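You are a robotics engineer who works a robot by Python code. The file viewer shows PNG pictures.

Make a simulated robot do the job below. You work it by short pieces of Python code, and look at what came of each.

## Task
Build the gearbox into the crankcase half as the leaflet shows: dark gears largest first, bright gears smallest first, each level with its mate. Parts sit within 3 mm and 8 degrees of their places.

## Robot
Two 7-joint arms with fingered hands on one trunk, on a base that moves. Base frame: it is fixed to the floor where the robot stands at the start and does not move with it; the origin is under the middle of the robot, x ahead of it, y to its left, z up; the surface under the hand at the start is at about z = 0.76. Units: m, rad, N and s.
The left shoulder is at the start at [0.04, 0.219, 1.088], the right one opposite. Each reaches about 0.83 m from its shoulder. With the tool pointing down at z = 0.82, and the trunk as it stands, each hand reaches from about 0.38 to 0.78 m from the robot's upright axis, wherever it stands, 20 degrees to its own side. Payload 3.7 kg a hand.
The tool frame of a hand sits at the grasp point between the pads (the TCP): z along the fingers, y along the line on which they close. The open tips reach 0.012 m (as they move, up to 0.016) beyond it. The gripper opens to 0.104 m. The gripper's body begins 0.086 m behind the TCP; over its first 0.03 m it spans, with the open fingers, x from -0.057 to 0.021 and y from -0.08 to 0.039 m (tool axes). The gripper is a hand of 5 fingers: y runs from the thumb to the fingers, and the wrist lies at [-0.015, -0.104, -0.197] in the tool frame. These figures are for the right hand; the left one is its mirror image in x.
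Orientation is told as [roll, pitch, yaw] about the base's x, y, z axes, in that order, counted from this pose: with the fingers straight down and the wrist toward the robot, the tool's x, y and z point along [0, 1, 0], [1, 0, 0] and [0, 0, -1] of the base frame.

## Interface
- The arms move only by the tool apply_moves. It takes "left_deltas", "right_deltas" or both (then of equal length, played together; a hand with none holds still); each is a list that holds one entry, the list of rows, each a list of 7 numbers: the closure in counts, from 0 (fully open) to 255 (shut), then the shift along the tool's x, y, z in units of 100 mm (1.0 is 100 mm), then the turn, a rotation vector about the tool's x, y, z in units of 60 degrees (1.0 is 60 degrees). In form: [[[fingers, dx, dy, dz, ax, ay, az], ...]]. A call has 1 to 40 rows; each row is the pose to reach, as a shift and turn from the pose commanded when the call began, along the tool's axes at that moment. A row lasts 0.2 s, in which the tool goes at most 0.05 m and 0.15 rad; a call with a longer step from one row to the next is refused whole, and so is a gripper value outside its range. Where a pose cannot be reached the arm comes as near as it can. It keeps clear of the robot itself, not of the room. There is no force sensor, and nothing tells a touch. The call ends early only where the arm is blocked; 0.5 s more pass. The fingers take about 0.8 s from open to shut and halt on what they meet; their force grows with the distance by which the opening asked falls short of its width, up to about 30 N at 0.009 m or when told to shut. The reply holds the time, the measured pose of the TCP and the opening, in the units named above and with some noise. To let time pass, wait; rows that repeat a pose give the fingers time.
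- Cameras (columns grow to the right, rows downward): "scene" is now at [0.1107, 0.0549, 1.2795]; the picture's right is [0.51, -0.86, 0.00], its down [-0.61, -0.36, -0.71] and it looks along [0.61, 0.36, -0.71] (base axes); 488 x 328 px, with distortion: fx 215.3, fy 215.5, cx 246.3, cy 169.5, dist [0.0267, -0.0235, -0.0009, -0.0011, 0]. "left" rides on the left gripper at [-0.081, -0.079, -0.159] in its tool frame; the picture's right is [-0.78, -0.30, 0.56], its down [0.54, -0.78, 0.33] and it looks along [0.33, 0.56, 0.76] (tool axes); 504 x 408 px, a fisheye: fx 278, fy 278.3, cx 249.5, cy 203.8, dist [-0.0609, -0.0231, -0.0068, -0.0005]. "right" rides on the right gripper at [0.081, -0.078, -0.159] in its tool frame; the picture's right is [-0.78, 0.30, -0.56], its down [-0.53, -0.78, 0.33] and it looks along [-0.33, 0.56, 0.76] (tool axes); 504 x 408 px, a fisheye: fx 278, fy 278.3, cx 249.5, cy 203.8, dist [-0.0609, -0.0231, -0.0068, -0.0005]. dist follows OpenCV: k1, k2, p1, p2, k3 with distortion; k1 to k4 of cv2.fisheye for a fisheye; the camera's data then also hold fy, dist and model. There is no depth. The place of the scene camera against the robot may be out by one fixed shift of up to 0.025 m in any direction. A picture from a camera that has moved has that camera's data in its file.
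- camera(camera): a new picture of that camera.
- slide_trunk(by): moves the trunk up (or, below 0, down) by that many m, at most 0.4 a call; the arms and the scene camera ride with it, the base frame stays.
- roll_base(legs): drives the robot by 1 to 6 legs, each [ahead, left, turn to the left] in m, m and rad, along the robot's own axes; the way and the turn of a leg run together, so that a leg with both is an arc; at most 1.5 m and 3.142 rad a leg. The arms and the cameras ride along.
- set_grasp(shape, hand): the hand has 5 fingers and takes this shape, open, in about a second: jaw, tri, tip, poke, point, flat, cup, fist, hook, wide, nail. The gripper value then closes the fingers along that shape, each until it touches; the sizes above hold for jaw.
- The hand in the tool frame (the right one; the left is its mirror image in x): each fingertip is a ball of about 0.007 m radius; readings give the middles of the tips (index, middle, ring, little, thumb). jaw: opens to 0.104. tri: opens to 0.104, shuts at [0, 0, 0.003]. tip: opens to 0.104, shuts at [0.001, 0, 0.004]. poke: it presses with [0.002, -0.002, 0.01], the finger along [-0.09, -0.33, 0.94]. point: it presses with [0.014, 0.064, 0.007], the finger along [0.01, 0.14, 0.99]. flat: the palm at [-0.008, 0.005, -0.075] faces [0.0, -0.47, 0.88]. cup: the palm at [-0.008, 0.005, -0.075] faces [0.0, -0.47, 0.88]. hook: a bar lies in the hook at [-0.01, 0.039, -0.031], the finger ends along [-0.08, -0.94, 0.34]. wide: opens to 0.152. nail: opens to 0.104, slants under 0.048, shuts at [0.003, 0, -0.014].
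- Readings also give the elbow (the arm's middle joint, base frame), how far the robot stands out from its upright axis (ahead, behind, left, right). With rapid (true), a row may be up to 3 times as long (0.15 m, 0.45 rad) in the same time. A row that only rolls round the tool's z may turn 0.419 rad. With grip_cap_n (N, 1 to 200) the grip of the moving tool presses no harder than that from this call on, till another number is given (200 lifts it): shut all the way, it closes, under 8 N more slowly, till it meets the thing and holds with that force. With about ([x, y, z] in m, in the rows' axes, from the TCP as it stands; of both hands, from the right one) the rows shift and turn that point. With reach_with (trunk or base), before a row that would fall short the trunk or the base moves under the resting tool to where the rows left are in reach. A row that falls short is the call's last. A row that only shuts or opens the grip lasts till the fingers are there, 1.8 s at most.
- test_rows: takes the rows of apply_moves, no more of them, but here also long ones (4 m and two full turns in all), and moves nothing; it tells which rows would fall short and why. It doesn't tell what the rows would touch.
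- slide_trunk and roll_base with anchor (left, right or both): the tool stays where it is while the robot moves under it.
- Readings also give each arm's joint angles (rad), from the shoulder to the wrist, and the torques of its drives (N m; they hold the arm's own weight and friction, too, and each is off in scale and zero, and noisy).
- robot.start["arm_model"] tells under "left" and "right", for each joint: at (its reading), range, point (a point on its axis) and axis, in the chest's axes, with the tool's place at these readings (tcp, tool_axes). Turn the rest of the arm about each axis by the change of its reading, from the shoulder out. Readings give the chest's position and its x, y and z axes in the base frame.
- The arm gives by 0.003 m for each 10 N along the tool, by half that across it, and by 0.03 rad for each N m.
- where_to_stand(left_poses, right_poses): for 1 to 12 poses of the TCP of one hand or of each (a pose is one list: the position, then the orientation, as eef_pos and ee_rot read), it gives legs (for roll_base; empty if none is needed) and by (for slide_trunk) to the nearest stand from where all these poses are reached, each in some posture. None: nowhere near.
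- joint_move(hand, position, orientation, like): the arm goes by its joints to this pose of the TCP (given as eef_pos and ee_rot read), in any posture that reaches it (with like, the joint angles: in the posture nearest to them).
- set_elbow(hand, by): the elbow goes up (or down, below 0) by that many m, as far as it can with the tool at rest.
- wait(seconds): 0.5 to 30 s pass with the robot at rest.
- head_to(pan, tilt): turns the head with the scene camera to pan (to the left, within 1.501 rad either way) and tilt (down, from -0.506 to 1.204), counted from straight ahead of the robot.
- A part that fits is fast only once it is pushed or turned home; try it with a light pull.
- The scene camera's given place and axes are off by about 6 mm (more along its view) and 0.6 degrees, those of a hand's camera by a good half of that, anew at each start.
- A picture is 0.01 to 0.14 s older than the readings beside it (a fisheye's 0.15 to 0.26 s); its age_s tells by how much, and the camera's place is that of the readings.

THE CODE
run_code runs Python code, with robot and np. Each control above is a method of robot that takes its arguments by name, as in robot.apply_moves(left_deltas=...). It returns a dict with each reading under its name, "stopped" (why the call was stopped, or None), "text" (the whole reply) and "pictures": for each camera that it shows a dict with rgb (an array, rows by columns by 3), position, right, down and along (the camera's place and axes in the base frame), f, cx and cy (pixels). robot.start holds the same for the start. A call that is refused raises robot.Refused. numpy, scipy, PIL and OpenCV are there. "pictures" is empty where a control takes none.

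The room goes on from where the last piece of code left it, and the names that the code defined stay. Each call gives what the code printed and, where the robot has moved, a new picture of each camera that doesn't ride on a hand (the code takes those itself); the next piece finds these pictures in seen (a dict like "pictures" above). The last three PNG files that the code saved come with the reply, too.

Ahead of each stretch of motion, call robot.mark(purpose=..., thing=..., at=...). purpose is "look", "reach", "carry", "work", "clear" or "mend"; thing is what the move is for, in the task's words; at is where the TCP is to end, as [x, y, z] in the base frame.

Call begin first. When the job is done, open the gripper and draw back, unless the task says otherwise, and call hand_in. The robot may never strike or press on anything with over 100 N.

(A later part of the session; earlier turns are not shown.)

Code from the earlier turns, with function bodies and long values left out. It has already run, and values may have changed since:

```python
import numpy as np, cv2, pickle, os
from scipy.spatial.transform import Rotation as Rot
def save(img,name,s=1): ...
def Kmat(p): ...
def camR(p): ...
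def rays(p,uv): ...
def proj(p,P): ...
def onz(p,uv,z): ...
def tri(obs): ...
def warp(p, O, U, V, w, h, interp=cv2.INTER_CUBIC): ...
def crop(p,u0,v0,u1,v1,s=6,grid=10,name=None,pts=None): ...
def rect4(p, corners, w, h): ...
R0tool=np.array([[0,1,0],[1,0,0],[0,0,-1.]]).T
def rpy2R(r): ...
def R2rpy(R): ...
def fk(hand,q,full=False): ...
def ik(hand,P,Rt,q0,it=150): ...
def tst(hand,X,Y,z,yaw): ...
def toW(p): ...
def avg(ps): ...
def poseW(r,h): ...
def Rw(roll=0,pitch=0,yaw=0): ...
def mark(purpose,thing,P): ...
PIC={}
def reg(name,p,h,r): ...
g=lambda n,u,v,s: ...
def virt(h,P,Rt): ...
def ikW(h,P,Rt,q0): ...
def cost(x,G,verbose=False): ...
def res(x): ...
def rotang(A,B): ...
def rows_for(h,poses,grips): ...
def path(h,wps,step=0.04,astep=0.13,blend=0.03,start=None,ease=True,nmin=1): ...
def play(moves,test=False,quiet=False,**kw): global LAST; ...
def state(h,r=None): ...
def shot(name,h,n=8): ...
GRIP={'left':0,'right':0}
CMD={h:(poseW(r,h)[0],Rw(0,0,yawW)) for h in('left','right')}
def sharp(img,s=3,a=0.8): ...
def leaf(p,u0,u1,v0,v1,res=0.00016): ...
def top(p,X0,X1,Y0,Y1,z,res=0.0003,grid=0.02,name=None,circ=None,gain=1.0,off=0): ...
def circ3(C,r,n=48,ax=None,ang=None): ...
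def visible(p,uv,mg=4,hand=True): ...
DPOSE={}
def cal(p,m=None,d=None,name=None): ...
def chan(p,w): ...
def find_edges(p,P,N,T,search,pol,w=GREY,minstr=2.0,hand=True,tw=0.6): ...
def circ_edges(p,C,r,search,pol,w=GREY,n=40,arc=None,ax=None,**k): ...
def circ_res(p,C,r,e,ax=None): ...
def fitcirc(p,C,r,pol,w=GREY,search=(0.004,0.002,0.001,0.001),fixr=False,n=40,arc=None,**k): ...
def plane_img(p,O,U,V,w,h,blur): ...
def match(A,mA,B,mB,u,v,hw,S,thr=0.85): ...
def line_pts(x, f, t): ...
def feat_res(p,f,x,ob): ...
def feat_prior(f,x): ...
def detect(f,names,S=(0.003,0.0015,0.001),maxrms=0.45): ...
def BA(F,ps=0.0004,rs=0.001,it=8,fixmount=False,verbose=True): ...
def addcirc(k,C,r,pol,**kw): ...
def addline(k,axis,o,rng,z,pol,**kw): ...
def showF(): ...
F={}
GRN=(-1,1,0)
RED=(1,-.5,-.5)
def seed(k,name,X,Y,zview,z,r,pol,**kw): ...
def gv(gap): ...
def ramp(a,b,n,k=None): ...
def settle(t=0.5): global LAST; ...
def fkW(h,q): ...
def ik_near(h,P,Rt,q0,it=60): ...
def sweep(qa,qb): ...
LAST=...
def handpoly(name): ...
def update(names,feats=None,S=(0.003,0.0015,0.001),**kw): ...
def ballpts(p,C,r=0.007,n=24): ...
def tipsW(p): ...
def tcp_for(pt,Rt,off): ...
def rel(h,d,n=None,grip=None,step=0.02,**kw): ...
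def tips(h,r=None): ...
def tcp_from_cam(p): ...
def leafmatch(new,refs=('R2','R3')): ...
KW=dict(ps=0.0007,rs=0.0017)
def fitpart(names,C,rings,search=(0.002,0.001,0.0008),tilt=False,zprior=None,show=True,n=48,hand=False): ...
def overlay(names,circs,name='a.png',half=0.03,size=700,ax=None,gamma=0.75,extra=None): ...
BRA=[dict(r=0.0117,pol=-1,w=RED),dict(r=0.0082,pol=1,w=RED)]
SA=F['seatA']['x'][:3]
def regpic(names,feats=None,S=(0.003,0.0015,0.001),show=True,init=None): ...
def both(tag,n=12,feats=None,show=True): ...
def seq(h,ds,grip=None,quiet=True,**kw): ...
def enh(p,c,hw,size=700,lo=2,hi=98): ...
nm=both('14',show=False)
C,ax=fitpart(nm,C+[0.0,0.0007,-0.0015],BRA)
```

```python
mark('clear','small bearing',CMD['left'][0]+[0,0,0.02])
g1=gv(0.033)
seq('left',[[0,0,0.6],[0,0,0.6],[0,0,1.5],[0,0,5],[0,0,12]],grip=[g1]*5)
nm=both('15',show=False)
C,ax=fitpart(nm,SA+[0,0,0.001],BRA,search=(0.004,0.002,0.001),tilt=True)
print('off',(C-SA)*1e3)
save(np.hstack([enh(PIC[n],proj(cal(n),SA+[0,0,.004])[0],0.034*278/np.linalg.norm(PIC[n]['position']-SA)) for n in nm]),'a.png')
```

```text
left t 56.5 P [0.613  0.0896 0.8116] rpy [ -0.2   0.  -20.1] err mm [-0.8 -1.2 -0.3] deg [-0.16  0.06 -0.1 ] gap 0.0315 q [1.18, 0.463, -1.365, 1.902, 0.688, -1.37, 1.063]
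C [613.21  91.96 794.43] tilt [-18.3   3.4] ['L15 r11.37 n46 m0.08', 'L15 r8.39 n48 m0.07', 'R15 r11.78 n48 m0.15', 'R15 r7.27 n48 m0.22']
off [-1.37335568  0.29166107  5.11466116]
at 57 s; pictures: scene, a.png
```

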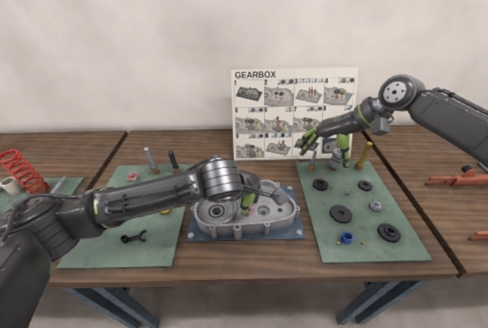

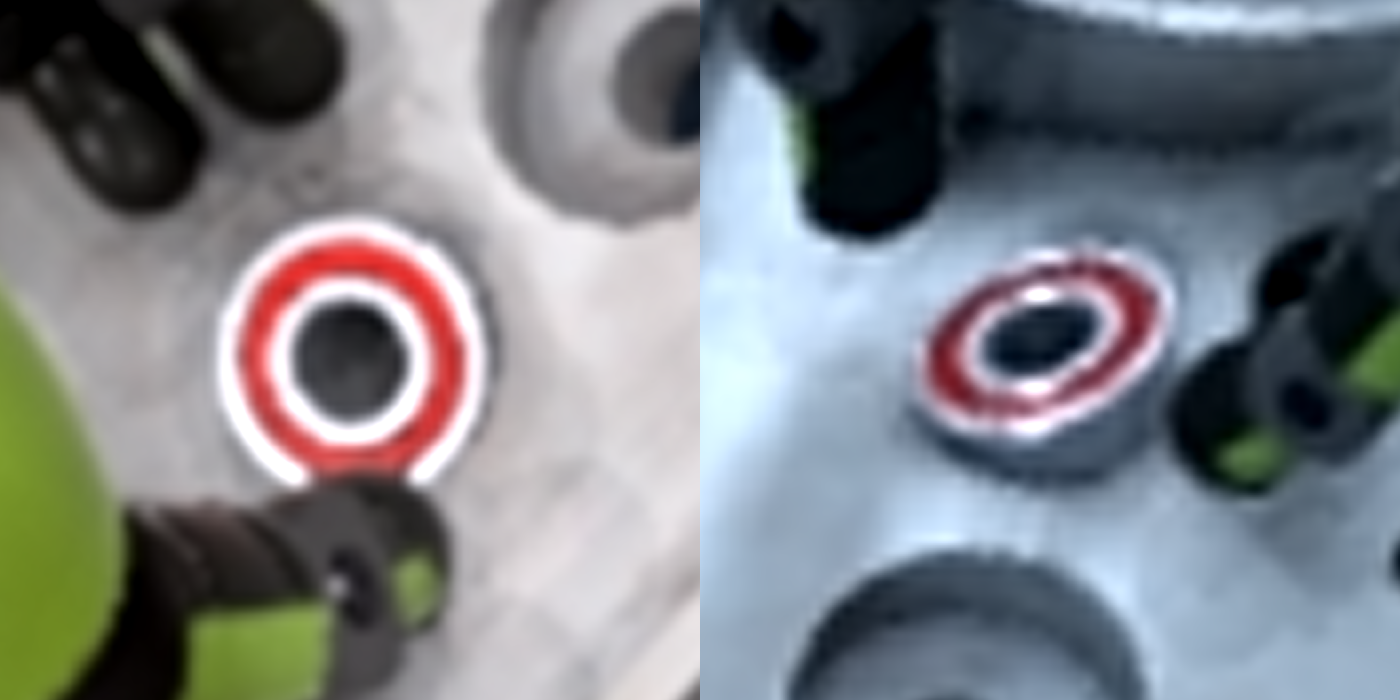

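```python
P,Rt=CMD['left']; bias=np.array([0.0003,0.0,0.0005])
T=np.r_[(SA+[0.0122,-0.0022,0]-Rt@np.array([-0.0085,0.019,0]))[:2],0]-bias
mark('mend','small bearing',T+[0,0,0.802])
ps=[(np.r_[P[:2]*.6+T[:2]*.4,0.8165],Rt),(T+[0,0,0.817],Rt),(T+[0,0,0.814],Rt),(T+[0,0,0.811],Rt),(T+[-0.0004,0,0.8085],Rt),(T+[-0.0008,0,0.806],Rt)]
play({'left':(ps,[GRIP['left']]+[gv(0.024)]*5)},quiet=True); settle(); state('left'); print(LAST['left_joint torques'],LAST['left_fingertips'])
nm=both('16',show=False)
save(np.hstack([enh(PIC[n],proj(cal(n),SA+[0,0,.004])[0],0.034*278/np.linalg.norm(PIC[n]['position']-SA)) for n in nm]),'a.png')
C,ax=fitpart(nm,SA+[0,0,0.001],BRA,search=(0.004,0.002,0.001),tilt=True); print('off',(C-SA)*1e3)
```

```text
left t 58.6 P [0.6122 0.1033 0.8083] rpy [ -0.4  -0.3 -20. ] err mm [ 1.5 -0.6  2.8] deg [-0.49 -0.19 -0.05] gap 0.0255 q [1.169, 0.508, -1.375, 1.93, 0.677, -1.342, 1.065]
[10.31, 1.3, 3.92, 1.66, 0.11, -0.25, -0.24] [[-0.0079, 0.0192, 0.0037], [0.0089, 0.0189, 0.0041], [0.0243, -0.0071, -0.0557], [0.0373, -0.0079, -0.0619], [0.0002, -0.0201, 0.0024]]
C [613.18  91.99 794.24] tilt [-16.8   4.9] ['L16 r11.38 n48 m0.11', 'L16 r8.47 n48 m0.11', 'R16 r12.03 n39 m0.22', 'R16 r7.37 n44 m0.13']
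off [-1.40220242  0.31449662  4.92723393]
at 59 s; pictures: scene, a.png
```

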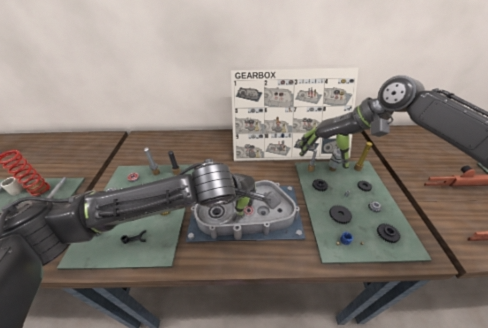

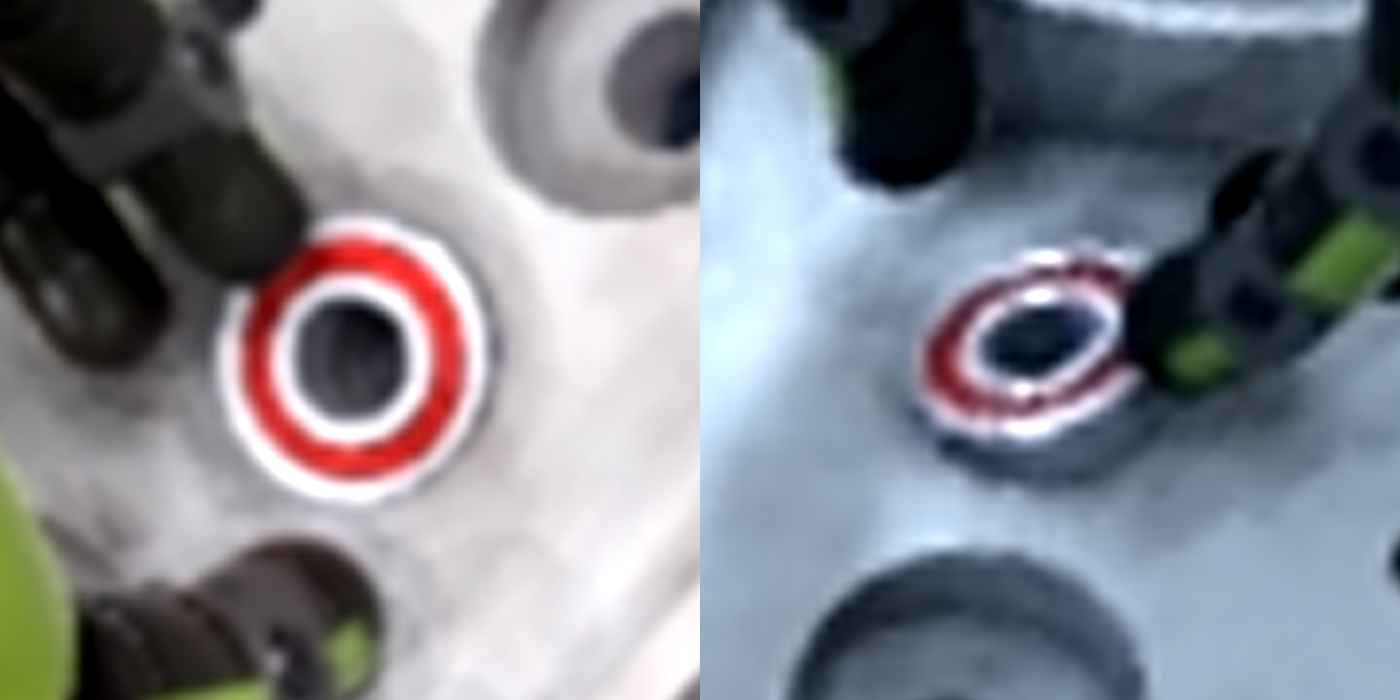

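```python
seq('left',[[-0.5,0.8,-1.5],[-0.5,-1.2,-2.5],[-0.8,1.0,-3.3],[-0.8,-0.8,-3.9],[-0.8,0,-4.0]]); print(LAST['left_joint torques'],LAST['left_fingertips'])
nm=both('17',show=False)
save(np.hstack([enh(PIC[n],proj(cal(n),SA+[0,0,.004])[0],0.034*278/np.linalg.norm(PIC[n]['position']-SA)) for n in nm]),'a.png')
C,ax=fitpart(nm,SA+[0,0,0.001],BRA,search=(0.004,0.002,0.001),tilt=True); print('off',(C-SA)*1e3)
```

```text
left t 60.5 P [0.6121 0.1029 0.8074] rpy [ -0.3  -0.8 -20.1] err mm [ 2.2 -1.   5.9] deg [-0.6  -0.64 -0.1 ] gap 0.0239 q [1.164, 0.508, -1.375, 1.929, 0.668, -1.337, 1.066]
[9.14, 1.43, 2.16, 1.13, 0.55, -0.49, -0.33] [[-0.0091, 0.0184, 0.0043], [0.0089, 0.0189, 0.0041], [0.0243, -0.0071, -0.0557], [0.0373, -0.0079, -0.0619], [0.0002, -0.0201, 0.0024]]
C [613.16  91.94 794.31] tilt [-16.9   3.8] ['L17 r11.33 n48 m0.11', 'L17 r8.36 n48 m0.08', 'R17 r11.94 n41 m0.16', 'R17 r7.42 n46 m0.20']
off [-1.42156641  0.26411685  4.99003564]
at 61 s; pictures: scene, a.png
```

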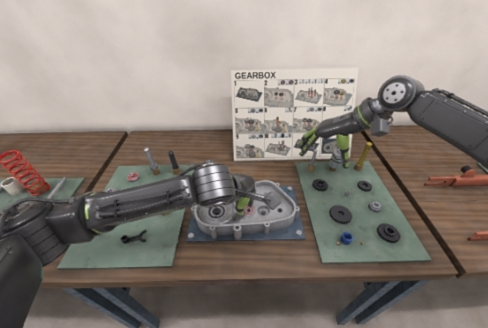

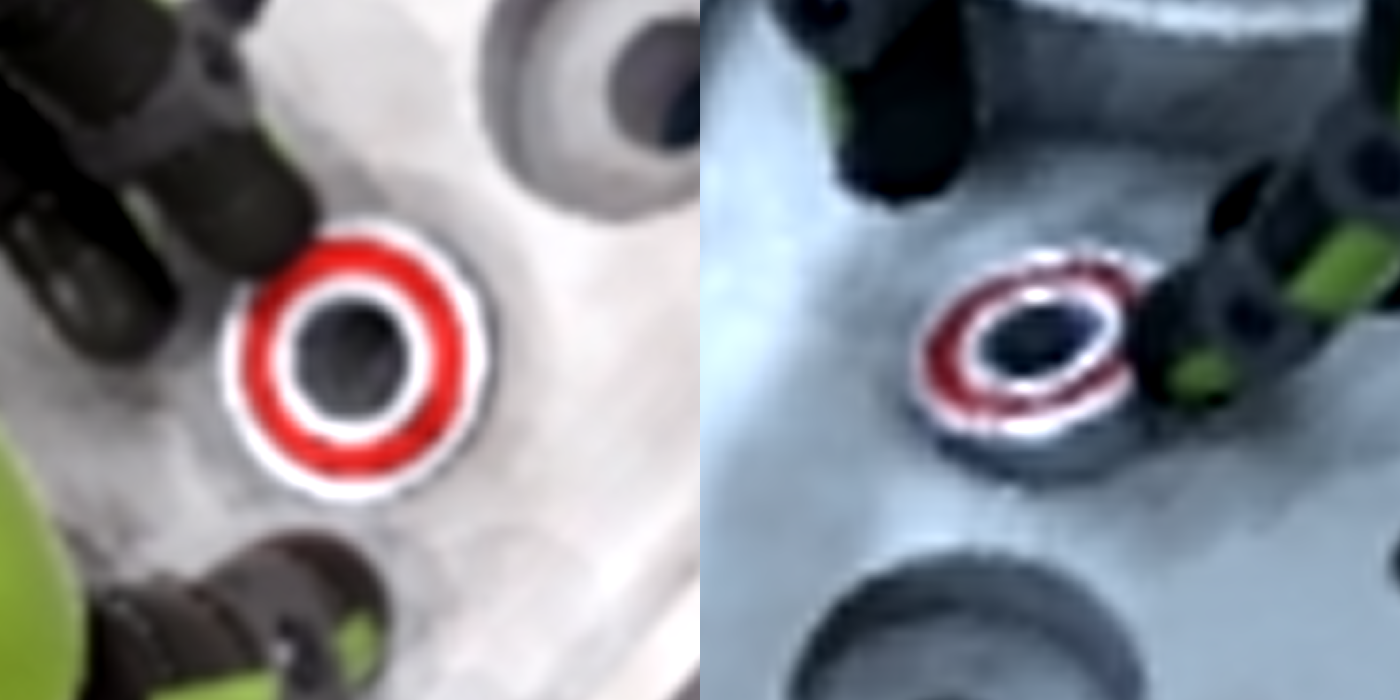

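```python
P,Rt=CMD['left']
W=[[0.6100,0.1039,0.807],[0.6090,0.1042,0.8135],[0.6045,0.1052,0.8145],[0.6043,0.1052,0.8115],[0.6048,0.1051,0.8095],[0.6060,0.1048,0.8085],[0.6070,0.1046,0.8075]]
play({'left':([(np.array(w),Rt) for w in W],None)},quiet=True); settle(); state('left'); print(LAST['left_joint torques'],LAST['left_fingertips'])
nm=both('18',show=False)
save(np.hstack([enh(PIC[n],proj(cal(n),SA+[0,0,.004])[0],0.034*278/np.linalg.norm(PIC[n]['position']-SA)) for n in nm]),'a.png')
C,ax=fitpart(nm,SA+[0,0,0.004],BRA,search=(0.004,0.002,0.001),tilt=True); print('off',(C-SA)*1e3)
```

```text
left t 62.9 P [0.606  0.1056 0.8095] rpy [ -0.2  -0.2 -20.1] err mm [-1.  1.  2.] deg [-0.22 -0.1  -0.1 ] gap 0.0245 q [1.164, 0.515, -1.37, 1.95, 0.679, -1.356, 1.065]
[11.48, 1.48, 5.35, 1.12, -0.37, 0.21, -0.17] [[-0.0087, 0.0181, 0.0041], [0.0089, 0.0189, 0.0041], [0.0243, -0.0071, -0.0557], [0.0373, -0.0079, -0.0619], [0.0002, -0.0201, 0.0024]]
C [613.16  91.97 794.24] tilt [-16.3   3.8] ['L18 r11.37 n38 m0.08', 'L18 r8.36 n38 m0.08', 'R18 r11.81 n32 m0.17', 'R18 r7.15 n32 m0.23']
off [-1.43061422  0.29507514  4.92034263]
at 63 s; pictures: scene, a.png
```

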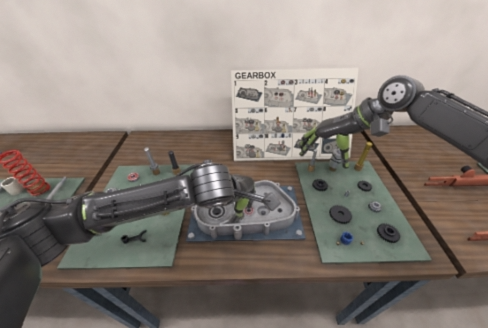

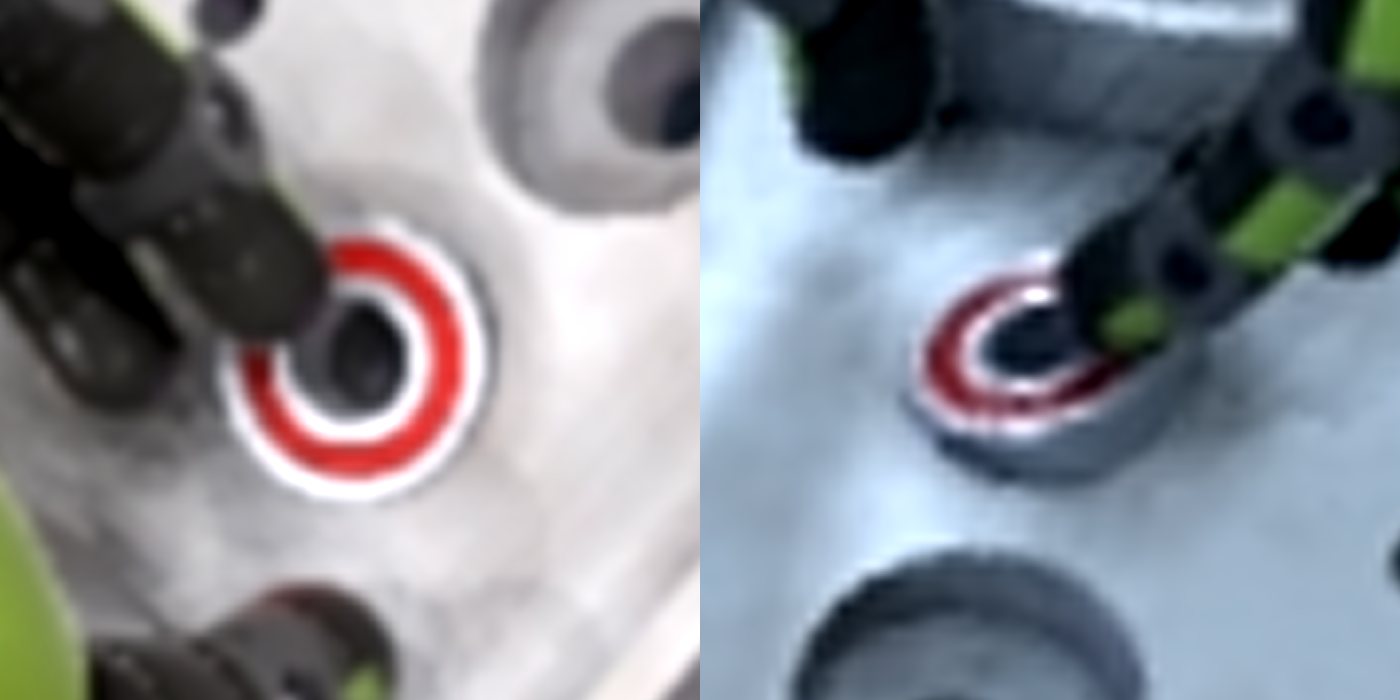

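```python
seq('left',[[1,-0.2,-0.3],[2,-0.4,-0.6],[3,-0.6,-0.9]]); print(LAST['left_joint torques'],LAST['left_fingertips'])
nm=both('19',show=False)
save(np.hstack([enh(PIC[n],proj(cal(n),SA+[0,0,.004])[0],0.034*278/np.linalg.norm(PIC[n]['position']-SA)) for n in nm]),'a.png')
C,ax=fitpart(nm,SA+[0,0,0.004],BRA,search=(0.004,0.002,0.001),tilt=True); print('off',(C-SA)*1e3)
```

```text
left t 64.6 P [0.6096 0.1046 0.8092] rpy [ -0.2  -0.3 -20.1] err mm [-0.4  0.6  2.6] deg [-0.26 -0.21 -0.1 ] gap 0.0247 q [1.166, 0.511, -1.368, 1.937, 0.681, -1.351, 1.059]
[11.61, 0.84, 4.79, 1.04, -0.35, 0.2, -0.1] [[-0.0087, 0.0184, 0.0046], [0.0089, 0.0189, 0.0041], [0.0243, -0.0071, -0.0557], [0.0373, -0.0079, -0.0619], [0.0002, -0.0201, 0.0024]]
C [613.8   92.5  794.39] tilt [-6.9  8.4] ['L19 r11.37 n43 m0.08', 'L19 r8.34 n44 m0.14', 'R19 r11.94 n36 m0.29', 'R19 r7.17 n41 m0.15']
off [-0.7900785   0.82382834  5.07208424]
at 65 s; pictures: scene, a.png
```

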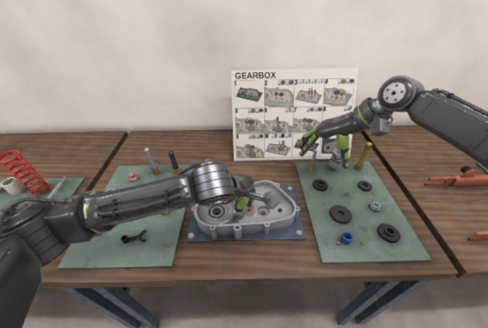

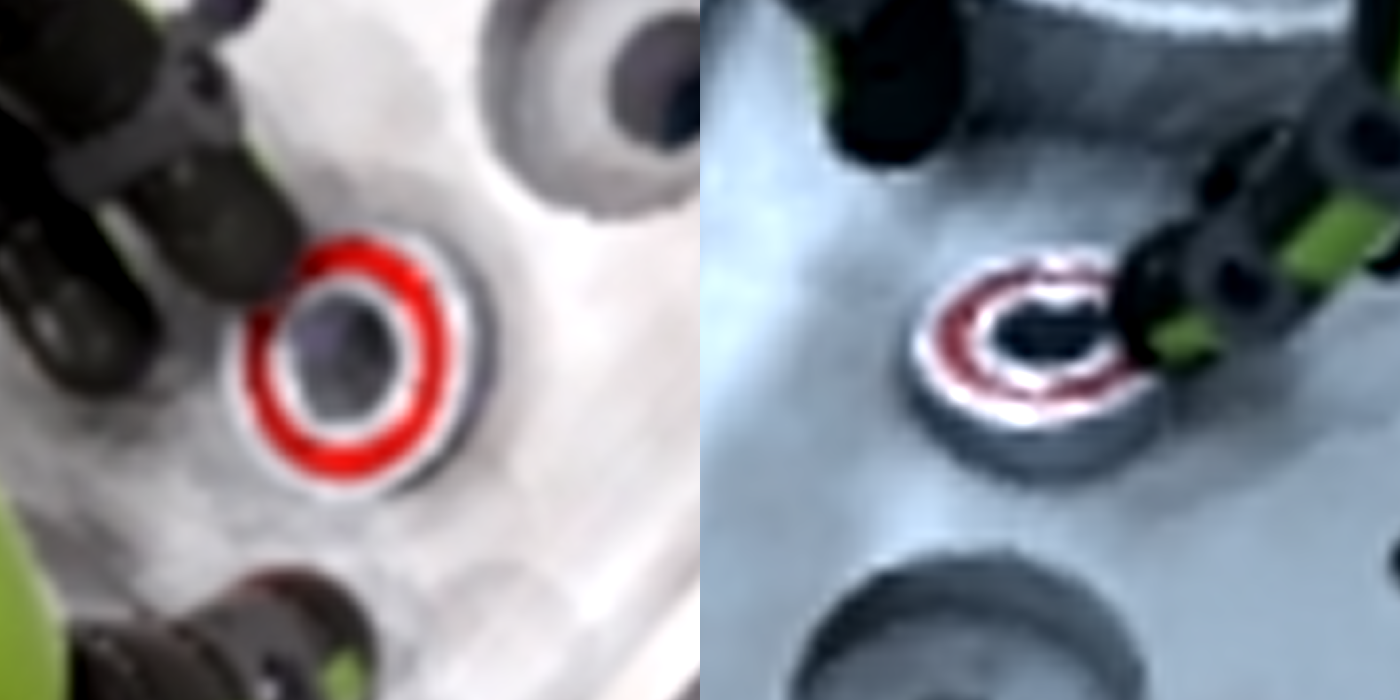

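```python
seq('left',[[0,-2,0],[-0.7,-4.5,-0.5],[-2,-6.5,-1.2],[-2.5,-7.5,-2.0]]); print(LAST['left_joint torques'],LAST['left_fingertips'])
nm=both('20',show=False)
save(np.hstack([enh(PIC[n],proj(cal(n),SA+[0,0,.004])[0],0.034*278/np.linalg.norm(PIC[n]['position']-SA)) for n in nm]),'a.png')
C,ax=fitpart(nm,SA+[0,0,0.003],BRA,search=(0.004,0.002,0.001),tilt=True); print('off',(C-SA)*1e3)
```

```text
left t 66.3 P [0.6063 0.0962 0.805 ] rpy [ -0.2   0.1 -20. ] err mm [-1.2 -0.3  0.4] deg [-0.14  0.11  0.01] gap 0.0256 q [1.157, 0.485, -1.377, 1.929, 0.663, -1.361, 1.073]
[13.45, 0.93, 6.14, 2.35, -0.5, 0.42, -0.12] [[-0.0081, 0.0186, 0.0046], [0.0089, 0.0189, 0.0041], [0.0243, -0.0071, -0.0557], [0.0373, -0.0079, -0.0619], [0.0002, -0.0201, 0.0024]]
C [614.42  91.56 788.76] tilt [ 0.1 -1.9] ['L20 r11.36 n42 m0.13', 'L20 r8.25 n42 m0.07', 'R20 r11.66 n33 m0.14', 'R20 r7.29 n33 m0.09']
off [-0.16887703 -0.1106407  -0.55189049]
at 66 s; pictures: scene, a.png
```

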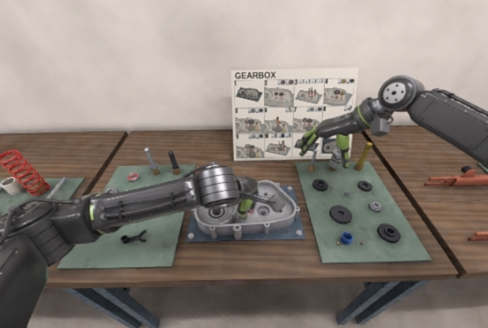

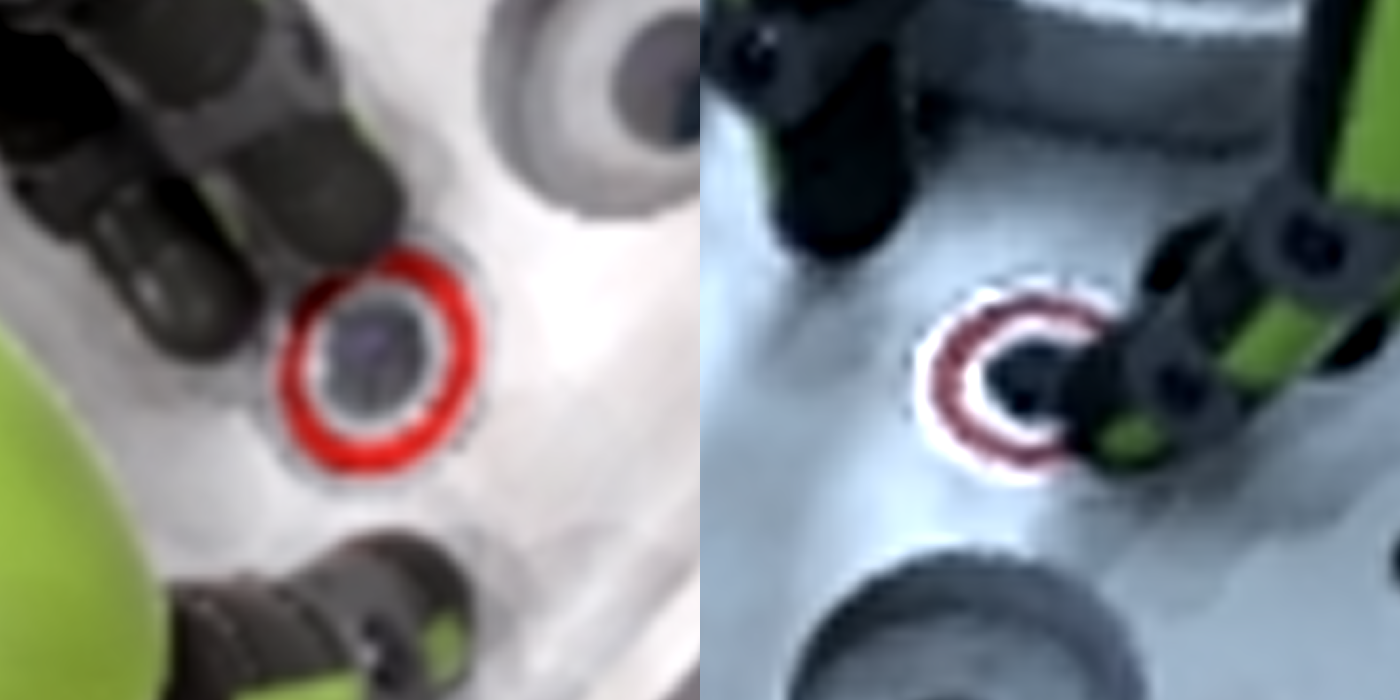

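```python
for k in('brgB','gY','gB4','gYbore','brgA2'): print(k,(F[k]['x']*1e3).round(1))
BB=F['brgB']['x'][:3].copy(); Rb=Rw(0,0,-5)@Rot.from_euler('x',0).as_matrix()
def Rtool(yaw,pitch=0,roll=0):  # pitch and roll about the hand's own heading
    return Rot.from_euler('z',yaw,degrees=True).as_matrix()@Rot.from_euler('y',pitch,degrees=True).as_matrix()@Rot.from_euler('x',roll,degrees=True).as_matrix()@R0tool
Rb=Rtool(-5,2.5); P,Rt=CMD['left']
mark('reach','large bearing',BB+[0,0,0.006])
ps=path('left',[(P+[0,0.002,0.042],Rt),([0.66,0.40,0.855],Rtool(-10,2)),([0.72,0.468,0.845],Rb),(np.r_[BB[:2],0.815],Rb),(np.r_[BB[:2],0.799],Rb)],step=0.04,blend=0.02)
gr=[GRIP['left']]*3+ramp(GRIP['left'],gv(0.054),len(ps)-3,6)
play({'left':(ps,gr)},quiet=True); settle(); state('left'); print(LAST['left_fingertips'])
shot('L21','left',16); shot('R21','right',12); handpoly('L21'); regpic(['R21'])
p=cal('L21'); save(p['rgb'],'a.png',2.5)
overlay(['L21'],[np.r_[BB,0.0175]],name='b.png',half=0.045,size=900)
```

```text
brgB [771.9 468.7 776.2  15.9  16. ]
gY [639.9 330.6 774.1  17.3  17.3]
gB4 [584.  494.3 776.3  21.   21. ]
gYbore [639.7 330.3 775.3   7.    7.5]
brgA2 [764.2 328.2 777.   12.1  12.1]
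left t 70.8 P [0.7722 0.4686 0.7984] rpy [-0.   2.6 -5.1] err mm [ 0.3 -0.1 -0.6] deg [ 0.01  0.14 -0.09] gap 0.0527 q [1.199, 0.862, -1.182, 1.094, 1.237, -0.951, 0.133]
[[-0.0092, 0.0342, 0.004], [0.0096, 0.0333, 0.004], [0.0243, -0.0071, -0.0557], [0.0373, -0.0079, -0.0619], [0.0007, -0.0347, 0.003]]
R21 [ 0.18  1.01 -0.09] [-0.05 -0.05  0.1 ] {'seatB': 5.1, 'kickH': 4.0, 'rodH': 2.1, 'drumH': 3.6, 'crank': 7.2, 'dowF': 2.5, 'dowN': 0.7, 'b1': 0.8, 'b2': 0.7, 'b3': 0.8, 'b4': 1.4, 'b5': 5.1, 'b6': 5.2, 'boltFL': 0.2, 'boltFR': 0.9, 'boltNR': 4.7}
at 71 s; pictures: scene, a.png, b.png
```

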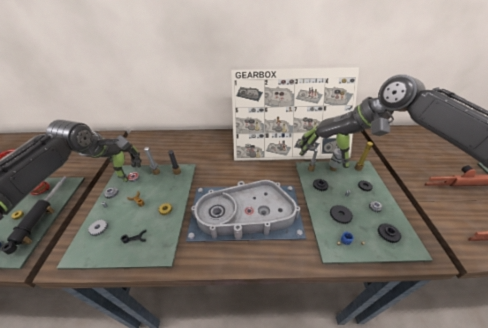

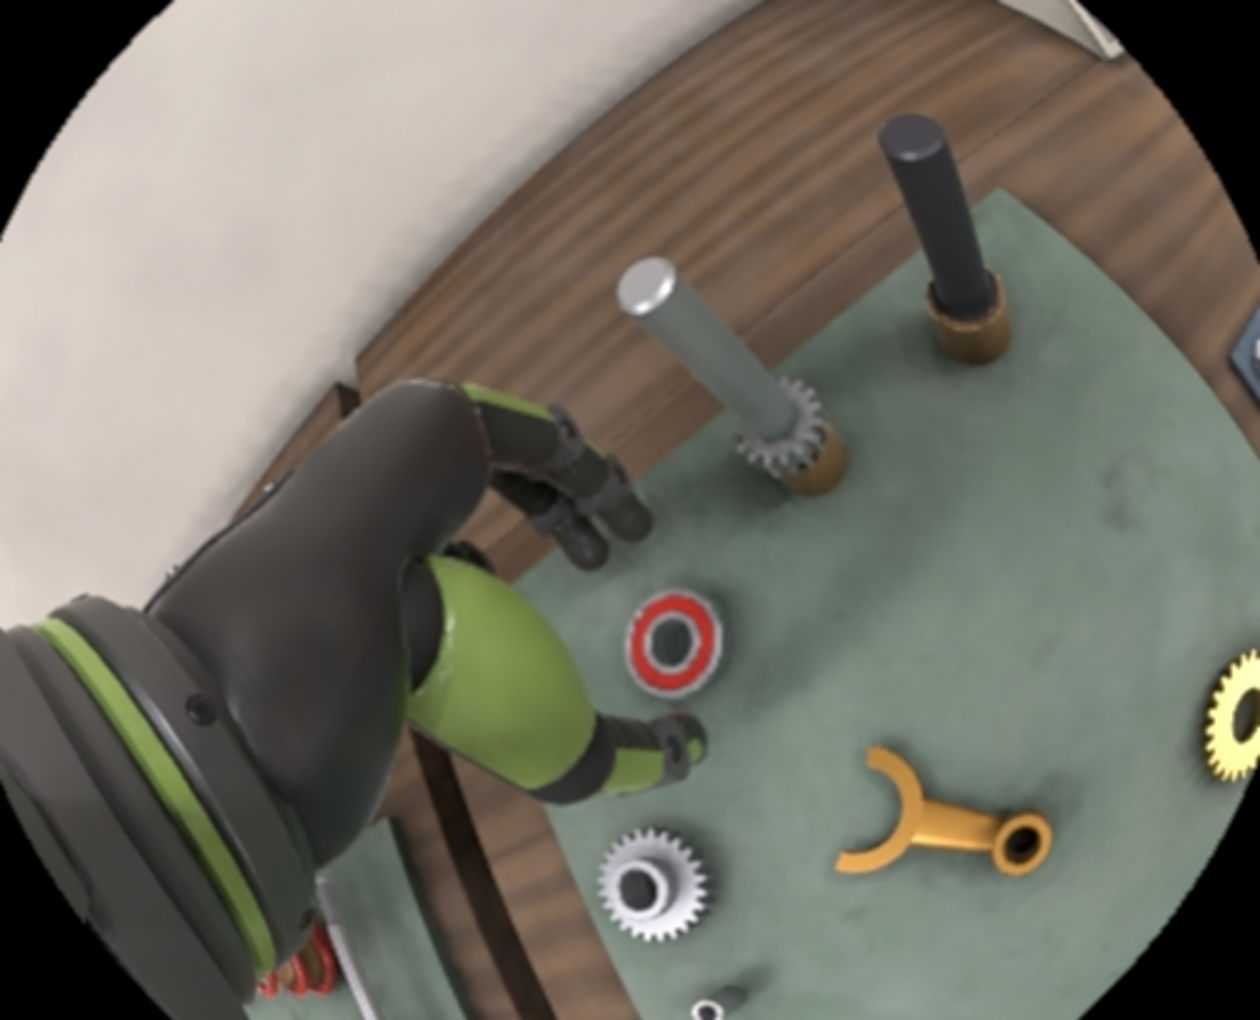

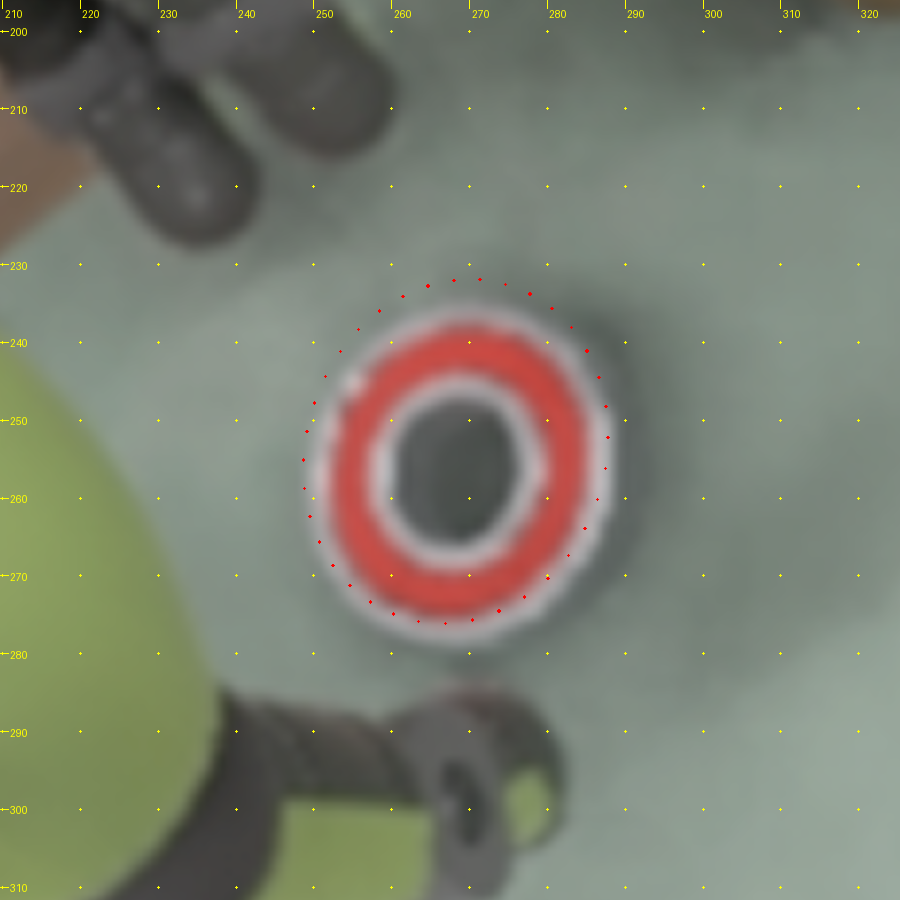

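```python
F['brgB']['x'][3:]=0.015
seedp=lambda k,n,uv,z,r,pol,**kw: addcirc(k,onz(cal(n),uv,z),r,pol,**kw)
X,e=tri([(cal('L21'),(647/2.5,286/2.5)),(cal('L1'),(719/2.5,288/2.5)),(cal('R1'),(136/2.5,287/2.5))]); print('bright top',X,e); addcirc('inTop',X,0.0055,-1,sig=0.3)
X,e=tri([(cal('L21'),(912/2.5,137/2.5)),(cal('R4'),(241.5,3)),(cal('R1'),(199/2.5,344/2.5))]); print('dark top',X,e); OUTTOP=X
X,e=tri([(cal('L21'),(1022/2.5,842/2.5)),(cal('L2'),(632/2.5,861/2.5)),(cal('L3'),(751/2.5,800/2.5)),(cal('R1'),(40/2.5,482/2.5))]); print('brass bore',X,e); addcirc('fk1bore',X,0.005,1,w=(1,0,0),sig=0.3)
X,e=tri([(cal('L21'),(637/2.5,890/2.5)),(cal('L2'),(422/2.5,912/2.5)),(cal('L3'),(565/2.5,865/2.5)),(cal('L1'),(703/2.5,493/2.5))]); print('B3 bore',X,e); addcirc('B3bore',X,0.006,1,sig=0.3)
for k in('inTop','fk1bore','B3bore'): detect(F[k],['L1','L2','L3','R1','L21'])
for k in ('brgB','gYbore','mLr','mLl','mLf'): detect(F[k],['L21'],S=(0.004,0.002,0.001))
detect(F['brgB'],['L1','R1'])
BA(F,verbose=False,**KW); print(DPOSE['L21']*1e3)
for k in('brgB','inTop','fk1bore','B3bore','gYbore','seatB'): print(k,(F[k]['x']*1e3).round(2),F[k]['chi'])
p=cal('L21'); BB=F['brgB']['x'][:3].copy()
f=fitcirc(p,BB,0.015,-1,RED); print(f['C'],f['r'])
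f2=fitcirc(p,BB,0.0075,1); print(f2['C'],f2['r'])
e=circ_edges(p,f['C'],0.0175,0.001,-1,arc=(150,290),n=20); print('outer',circ_res(p,f['C'],0.0175,e).round(1))
for t in (0.008,0.009,0.010,0.011):
    e=circ_edges(p,f['C']-[0,0,t],0.0175,0.0015,1,w=GRN,arc=(190,250),n=10,minstr=0.3); print(t,circ_res(p,f['C']-[0,0,t],0.0175,e).round(1))
save(enh(PIC['L21'],(272,257),30,900),'a.png')
```

```text
bright top [0.79829368 0.40220885 0.86405392] [[-0.0, -0.8], [-0.0, 0.2], [0.0, 0.0]]
dark top [0.79454517 0.3318274  0.85537113] [[-1.6, -2.6], [0.4, 0.5], [-1.1, 0.9]]
brass bore [0.66202491 0.40702635 0.78162451] [[0.5, -2.1], [0.2, -0.1], [0.1, -0.2], [-0.7, 0.1]]
B3 bore [0.70405862 0.51226652 0.7819568 ] [[0.8, -1.1], [-0.1, 0.5], [0.0, 0.4], [-0.2, -0.2]]
[ 1.19940542 -0.16006602 -1.34633528  0.95116126 -1.16100431  0.49537061]
brgB [771.01 468.8  776.37  15.87  16.03] {'R1': 2.4, 'L1': 2.5}
inTop [795.37 401.82 868.51   6.67   6.81] {'L1': 3.5, 'R1': 0.9}
fk1bore [661.86 407.94 781.25   4.67   4.97] {'L1': 23.4, 'L2': 1.3, 'L3': 3.2, 'R1': 0.5, 'L21': 3.8}
B3bore [704.95 512.87 782.01   6.69   6.69] {'L1': 9.2, 'L2': 1.2, 'L3': 1.5, 'L21': 6.3}
gYbore [639.21 330.24 775.53   7.02   7.48] {'R1': 1.0, 'L1': 110.7, 'L2': 5.4, 'L3': 10.7, 'R4': 28.6}
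seatB [614.6   51.49 789.45  17.48  17.39] {'R0': 2.1, 'R1': 5.8, 'L0': 6.0, 'L1': 12.3, 'L3': 26.1, 'R4': 3.1, 'L9': 3.5, 'R5': 2.3, 'R10': 3.3, 'R11': 2.6, 'L12': 8.8, 'R12': 3.6, 'L13': 7.3, 'R13': 3.6, 'L14': 7.1, 'R14': 3.1, 'L15': 8.7, 'R15': 3.8, 'L16': 3.1, 'R16': 4.3, 'L17': 4.5, 'R17': 2.3, 'L18': 7.7, 'R18': 2.8, 'L19': 7.1, 'R19': 3.9, 'L20': 4.1, 'R20': 3.7, 'R21': 4.6}
[0.77068879 0.46893931 0.77636588] 0.01460909262572855
[0.770789   0.46900139 0.77636588] 0.0073061900835334325
outer [ 0.1  0.   0.2 -0.1 -0.  -0.1 -0.   0.2  0.1 -0.2  0.2  0.4  0.4  0.1  0.5]
0.008 [ 0.4  0.5 -0.2 -1.1 -0.8 -0.8 -0.1 -0.4 -0.7]
0.009 [ 0.9  1.   0.2 -0.6 -0.3 -0.3  0.4  0.1 -0.2]
0.01 [ 1.3  1.4  0.6 -0.1  0.1 -1.3  0.2  1.   0.6  0.3]
0.011 [ 1.8  0.8  0.4  0.5 -0.7  0.8  1.5  1.1  0.8]
at 71 s; pictures: a.png
```

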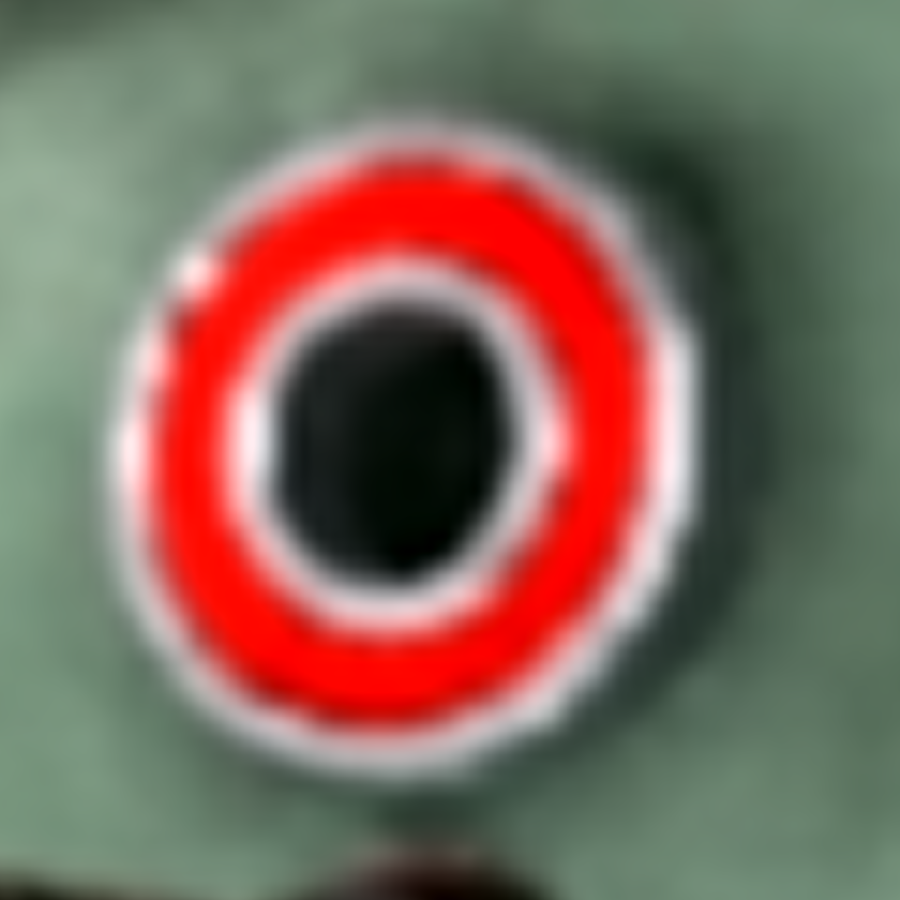

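```python
Pc,Rc=tcp_from_cam(cal('L21')); P,Rt=CMD['left']; print(Pc,P)
tgt=np.r_[f['C'][:2]-(Rt@np.array([0.0003,0.0008,0.0065]))[:2],0.7822]
G=P+(tgt-Pc)
ps=[(P+(G-P)*np.array(w),Rt) for w in ([.7,.7,.25],[1,1,.6],[1,1,.88],[1,1,1])]
ps+=[ps[-1]]*2; gr=[gv(0.050),gv(0.047),gv(0.044),gv(0.042),gv(0.042),255]
r=play({'left':(ps,gr)},quiet=True,grip_cap_n=8); state('left'); print(LAST['left_fingertips'])
shot('L22','left',8)
mark('carry','large bearing',F['seatB']['x'][:3]+[0,0,0.013])
seq('left',[[0,0,3],[0,0,10],[-3,0,22],[-10,0,36]]); print(LAST['left_fingertips'])
shot('L23','left',12)
save(np.hstack([crop(PIC[n],225,215,295,295,s=10) for n in ('L22','L23')]),'a.png')
```

```text
[0.77266257 0.46900694 0.79628963] [0.77189414 0.46870093 0.799     ]
left t 72.9 P [0.7697 0.4683 0.7853] rpy [-0.   2.6 -5.1] err mm [ 0.3 -0.1  0.4] deg [ 0.01  0.14 -0.09] gap 0.0251 q [1.176, 0.859, -1.182, 1.091, 1.23, -0.929, 0.136]
[[-0.0074, 0.018, 0.0038], [0.0094, 0.0193, 0.0042], [0.0249, -0.0071, -0.0572], [0.0364, -0.0086, -0.0613], [-0.0006, -0.017, 0.002]]
left t 75.5 P [0.7599 0.4688 0.8218] rpy [-0.   2.6 -5.1] err mm [0.5 0.4 0.9] deg [ 0.01  0.14 -0.09] gap 0.0 q [1.23, 0.922, -1.197, 1.194, 1.243, -0.991, 0.183]
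[[-0.0081, 0.0009, 0.0033], [0.009, 0.0014, 0.0037], [0.0255, -0.0064, -0.0622], [0.0364, -0.0073, -0.0671], [0.0002, -0.0057, 0.0027]]
at 78 s; pictures: scene, a.png
```

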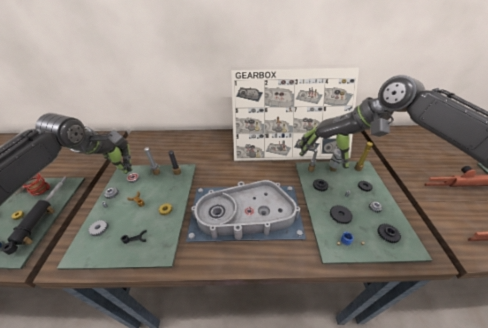

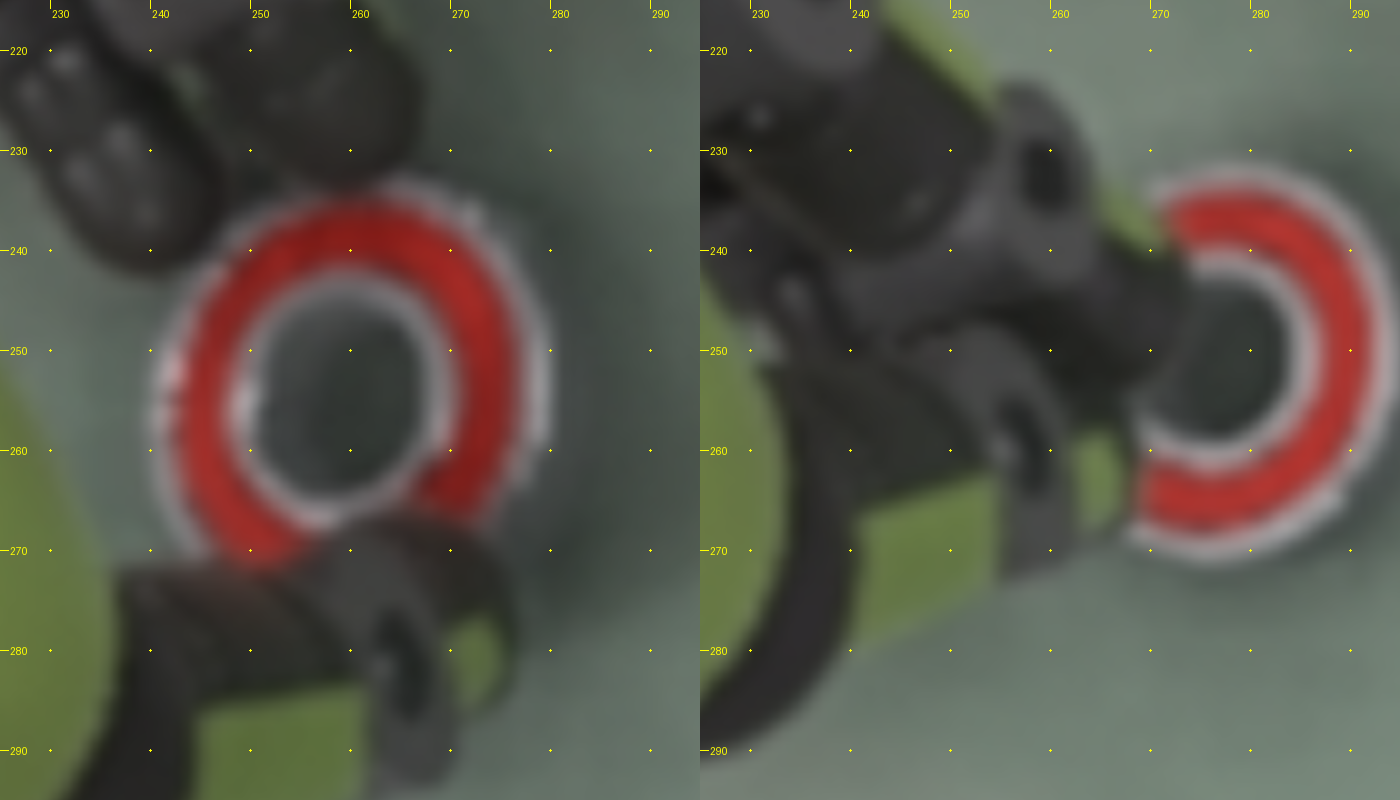

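```python
p=cal('L23'); Pc,Rc=tcp_from_cam(p); P,Rt=CMD['left']
f=fitcirc(p,onz(p,(277.3,251),0.776),0.0146,-1,RED,arc=(170,350),hand=False); print(f['C'],f['r'],f['n'],Pc,P)
Rb=Rtool(-5,1.5); G=np.r_[f['C'][:2]-(Rb@np.array([0.0003,0.0008,0.0055]))[:2]+(P-Pc)[:2]*0.5,0.7820]; print(G)
mark('mend','large bearing',G)
ps=[(np.r_[P[:2]*.6+G[:2]*.4,0.818],Rt),(np.r_[P[:2]*.2+G[:2]*.8,0.812],Rb),(np.r_[G[:2],0.805],Rb),(np.r_[G[:2],0.798],Rb),(np.r_[G[:2],0.790],Rb),(np.r_[G[:2],0.784],Rb)]+[(G,Rb)]*3
gr=[gv(0.052)]*6+[gv(0.046)]*2+[255]
r=play({'left':(ps,gr)},quiet=True,grip_cap_n=8); settle(); state('left'); print(LAST['left_fingertips'],LAST['left_joint torques'])
shot('L24','left',12)
save(np.hstack([crop(PIC[n],225,215,295,295,s=10) for n in ('L22','L24')]),'a.png')
```

```text
[0.76757874 0.46994132 0.776     ] 0.014776419566951292 40 [0.75892059 0.46916323 0.82123008] [0.75938046 0.46837939 0.82091037]
[0.76712928 0.4693077  0.782     ]
left t 81.1 P [0.7667 0.4699 0.7843] rpy [-0.1  1.8 -5.1] err mm [-0.4  0.6  2.3] deg [-0.03  0.34 -0.09] gap 0.0271 q [1.166, 0.88, -1.196, 1.117, 1.229, -0.897, 0.152]
[[-0.0092, 0.0198, 0.0053], [0.0085, 0.0196, 0.0031], [0.0252, -0.0067, -0.0607], [0.0359, -0.0086, -0.066], [-0.0002, -0.0221, 0.0035]] [14.25, 3.71, 5.28, 1.34, 0.04, 0.65, -0.12]
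at 81 s; pictures: scene, a.png
```

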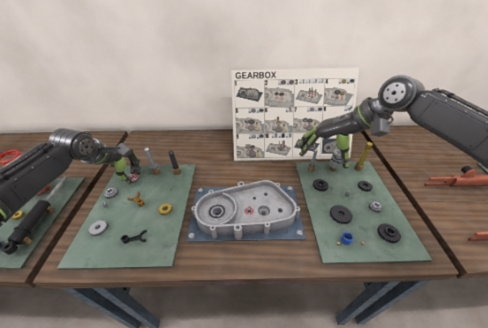

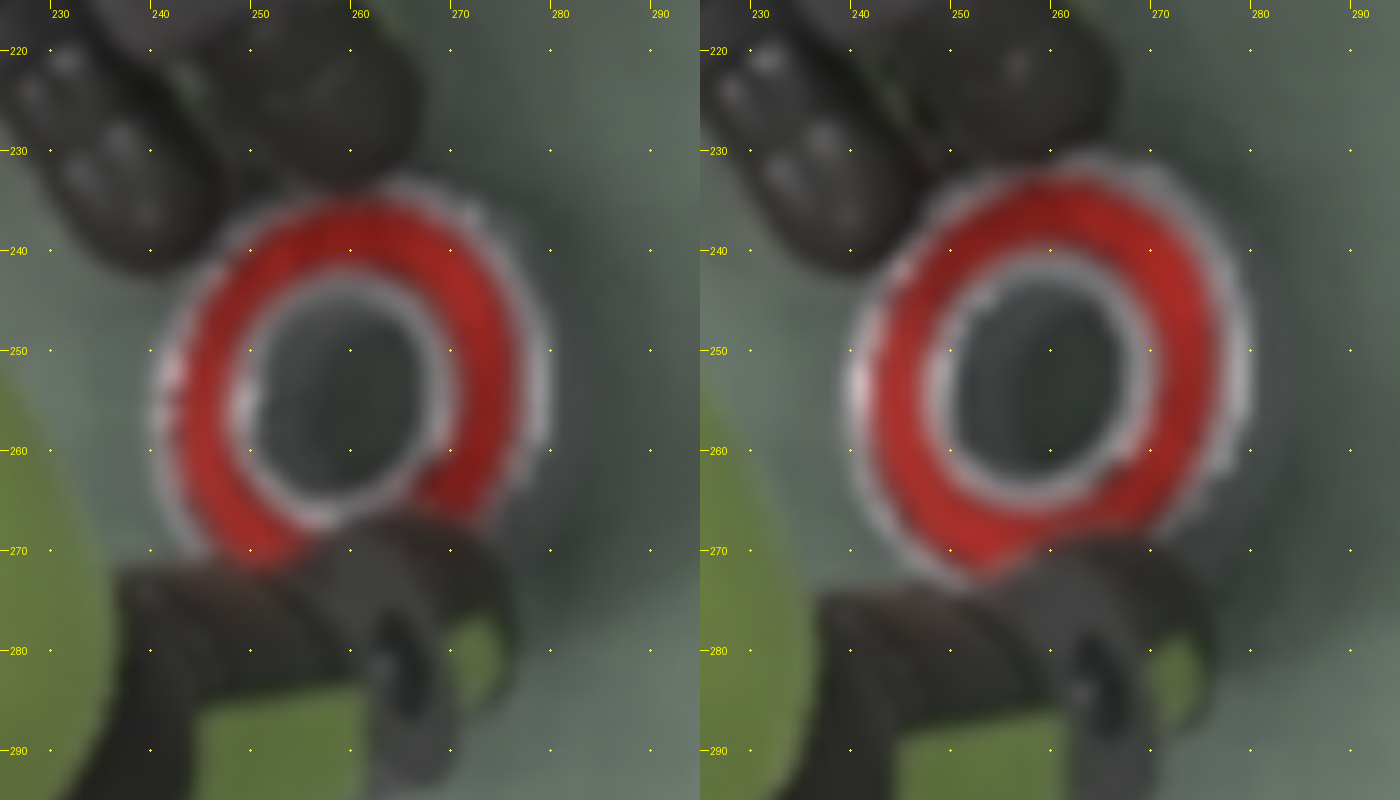

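```python
mark('carry','large bearing',F['seatB']['x'][:3]+[0,0,0.013])
seq('left',[[0,0,3],[0,0,8],[-2,0,17],[-8,0,30]]); print(LAST['left_fingertips'],LAST['left_joint torques'])
shot('L25','left',12)
save(np.hstack([crop(PIC[n],225,215,295,295,s=10) for n in ('L24','L25')]),'a.png')
```

```text
left t 83.0 P [0.7575 0.4698 0.8123] rpy [ 0.1  1.7 -5.1] err mm [-1.6  0.5  0.3] deg [ 0.08  0.21 -0.09] gap 0.0001 q [1.197, 0.925, -1.18, 1.204, 1.222, -0.962, 0.192]
[[-0.009, 0.0037, 0.0037], [0.0087, 0.0038, 0.0031], [0.025, -0.0065, -0.0548], [0.0363, -0.0073, -0.0618], [0.0001, -0.0051, 0.0027]] [13.69, 3.84, 6.02, 1.31, 0.03, 0.79, -0.16]
at 83 s; pictures: scene, a.png
```

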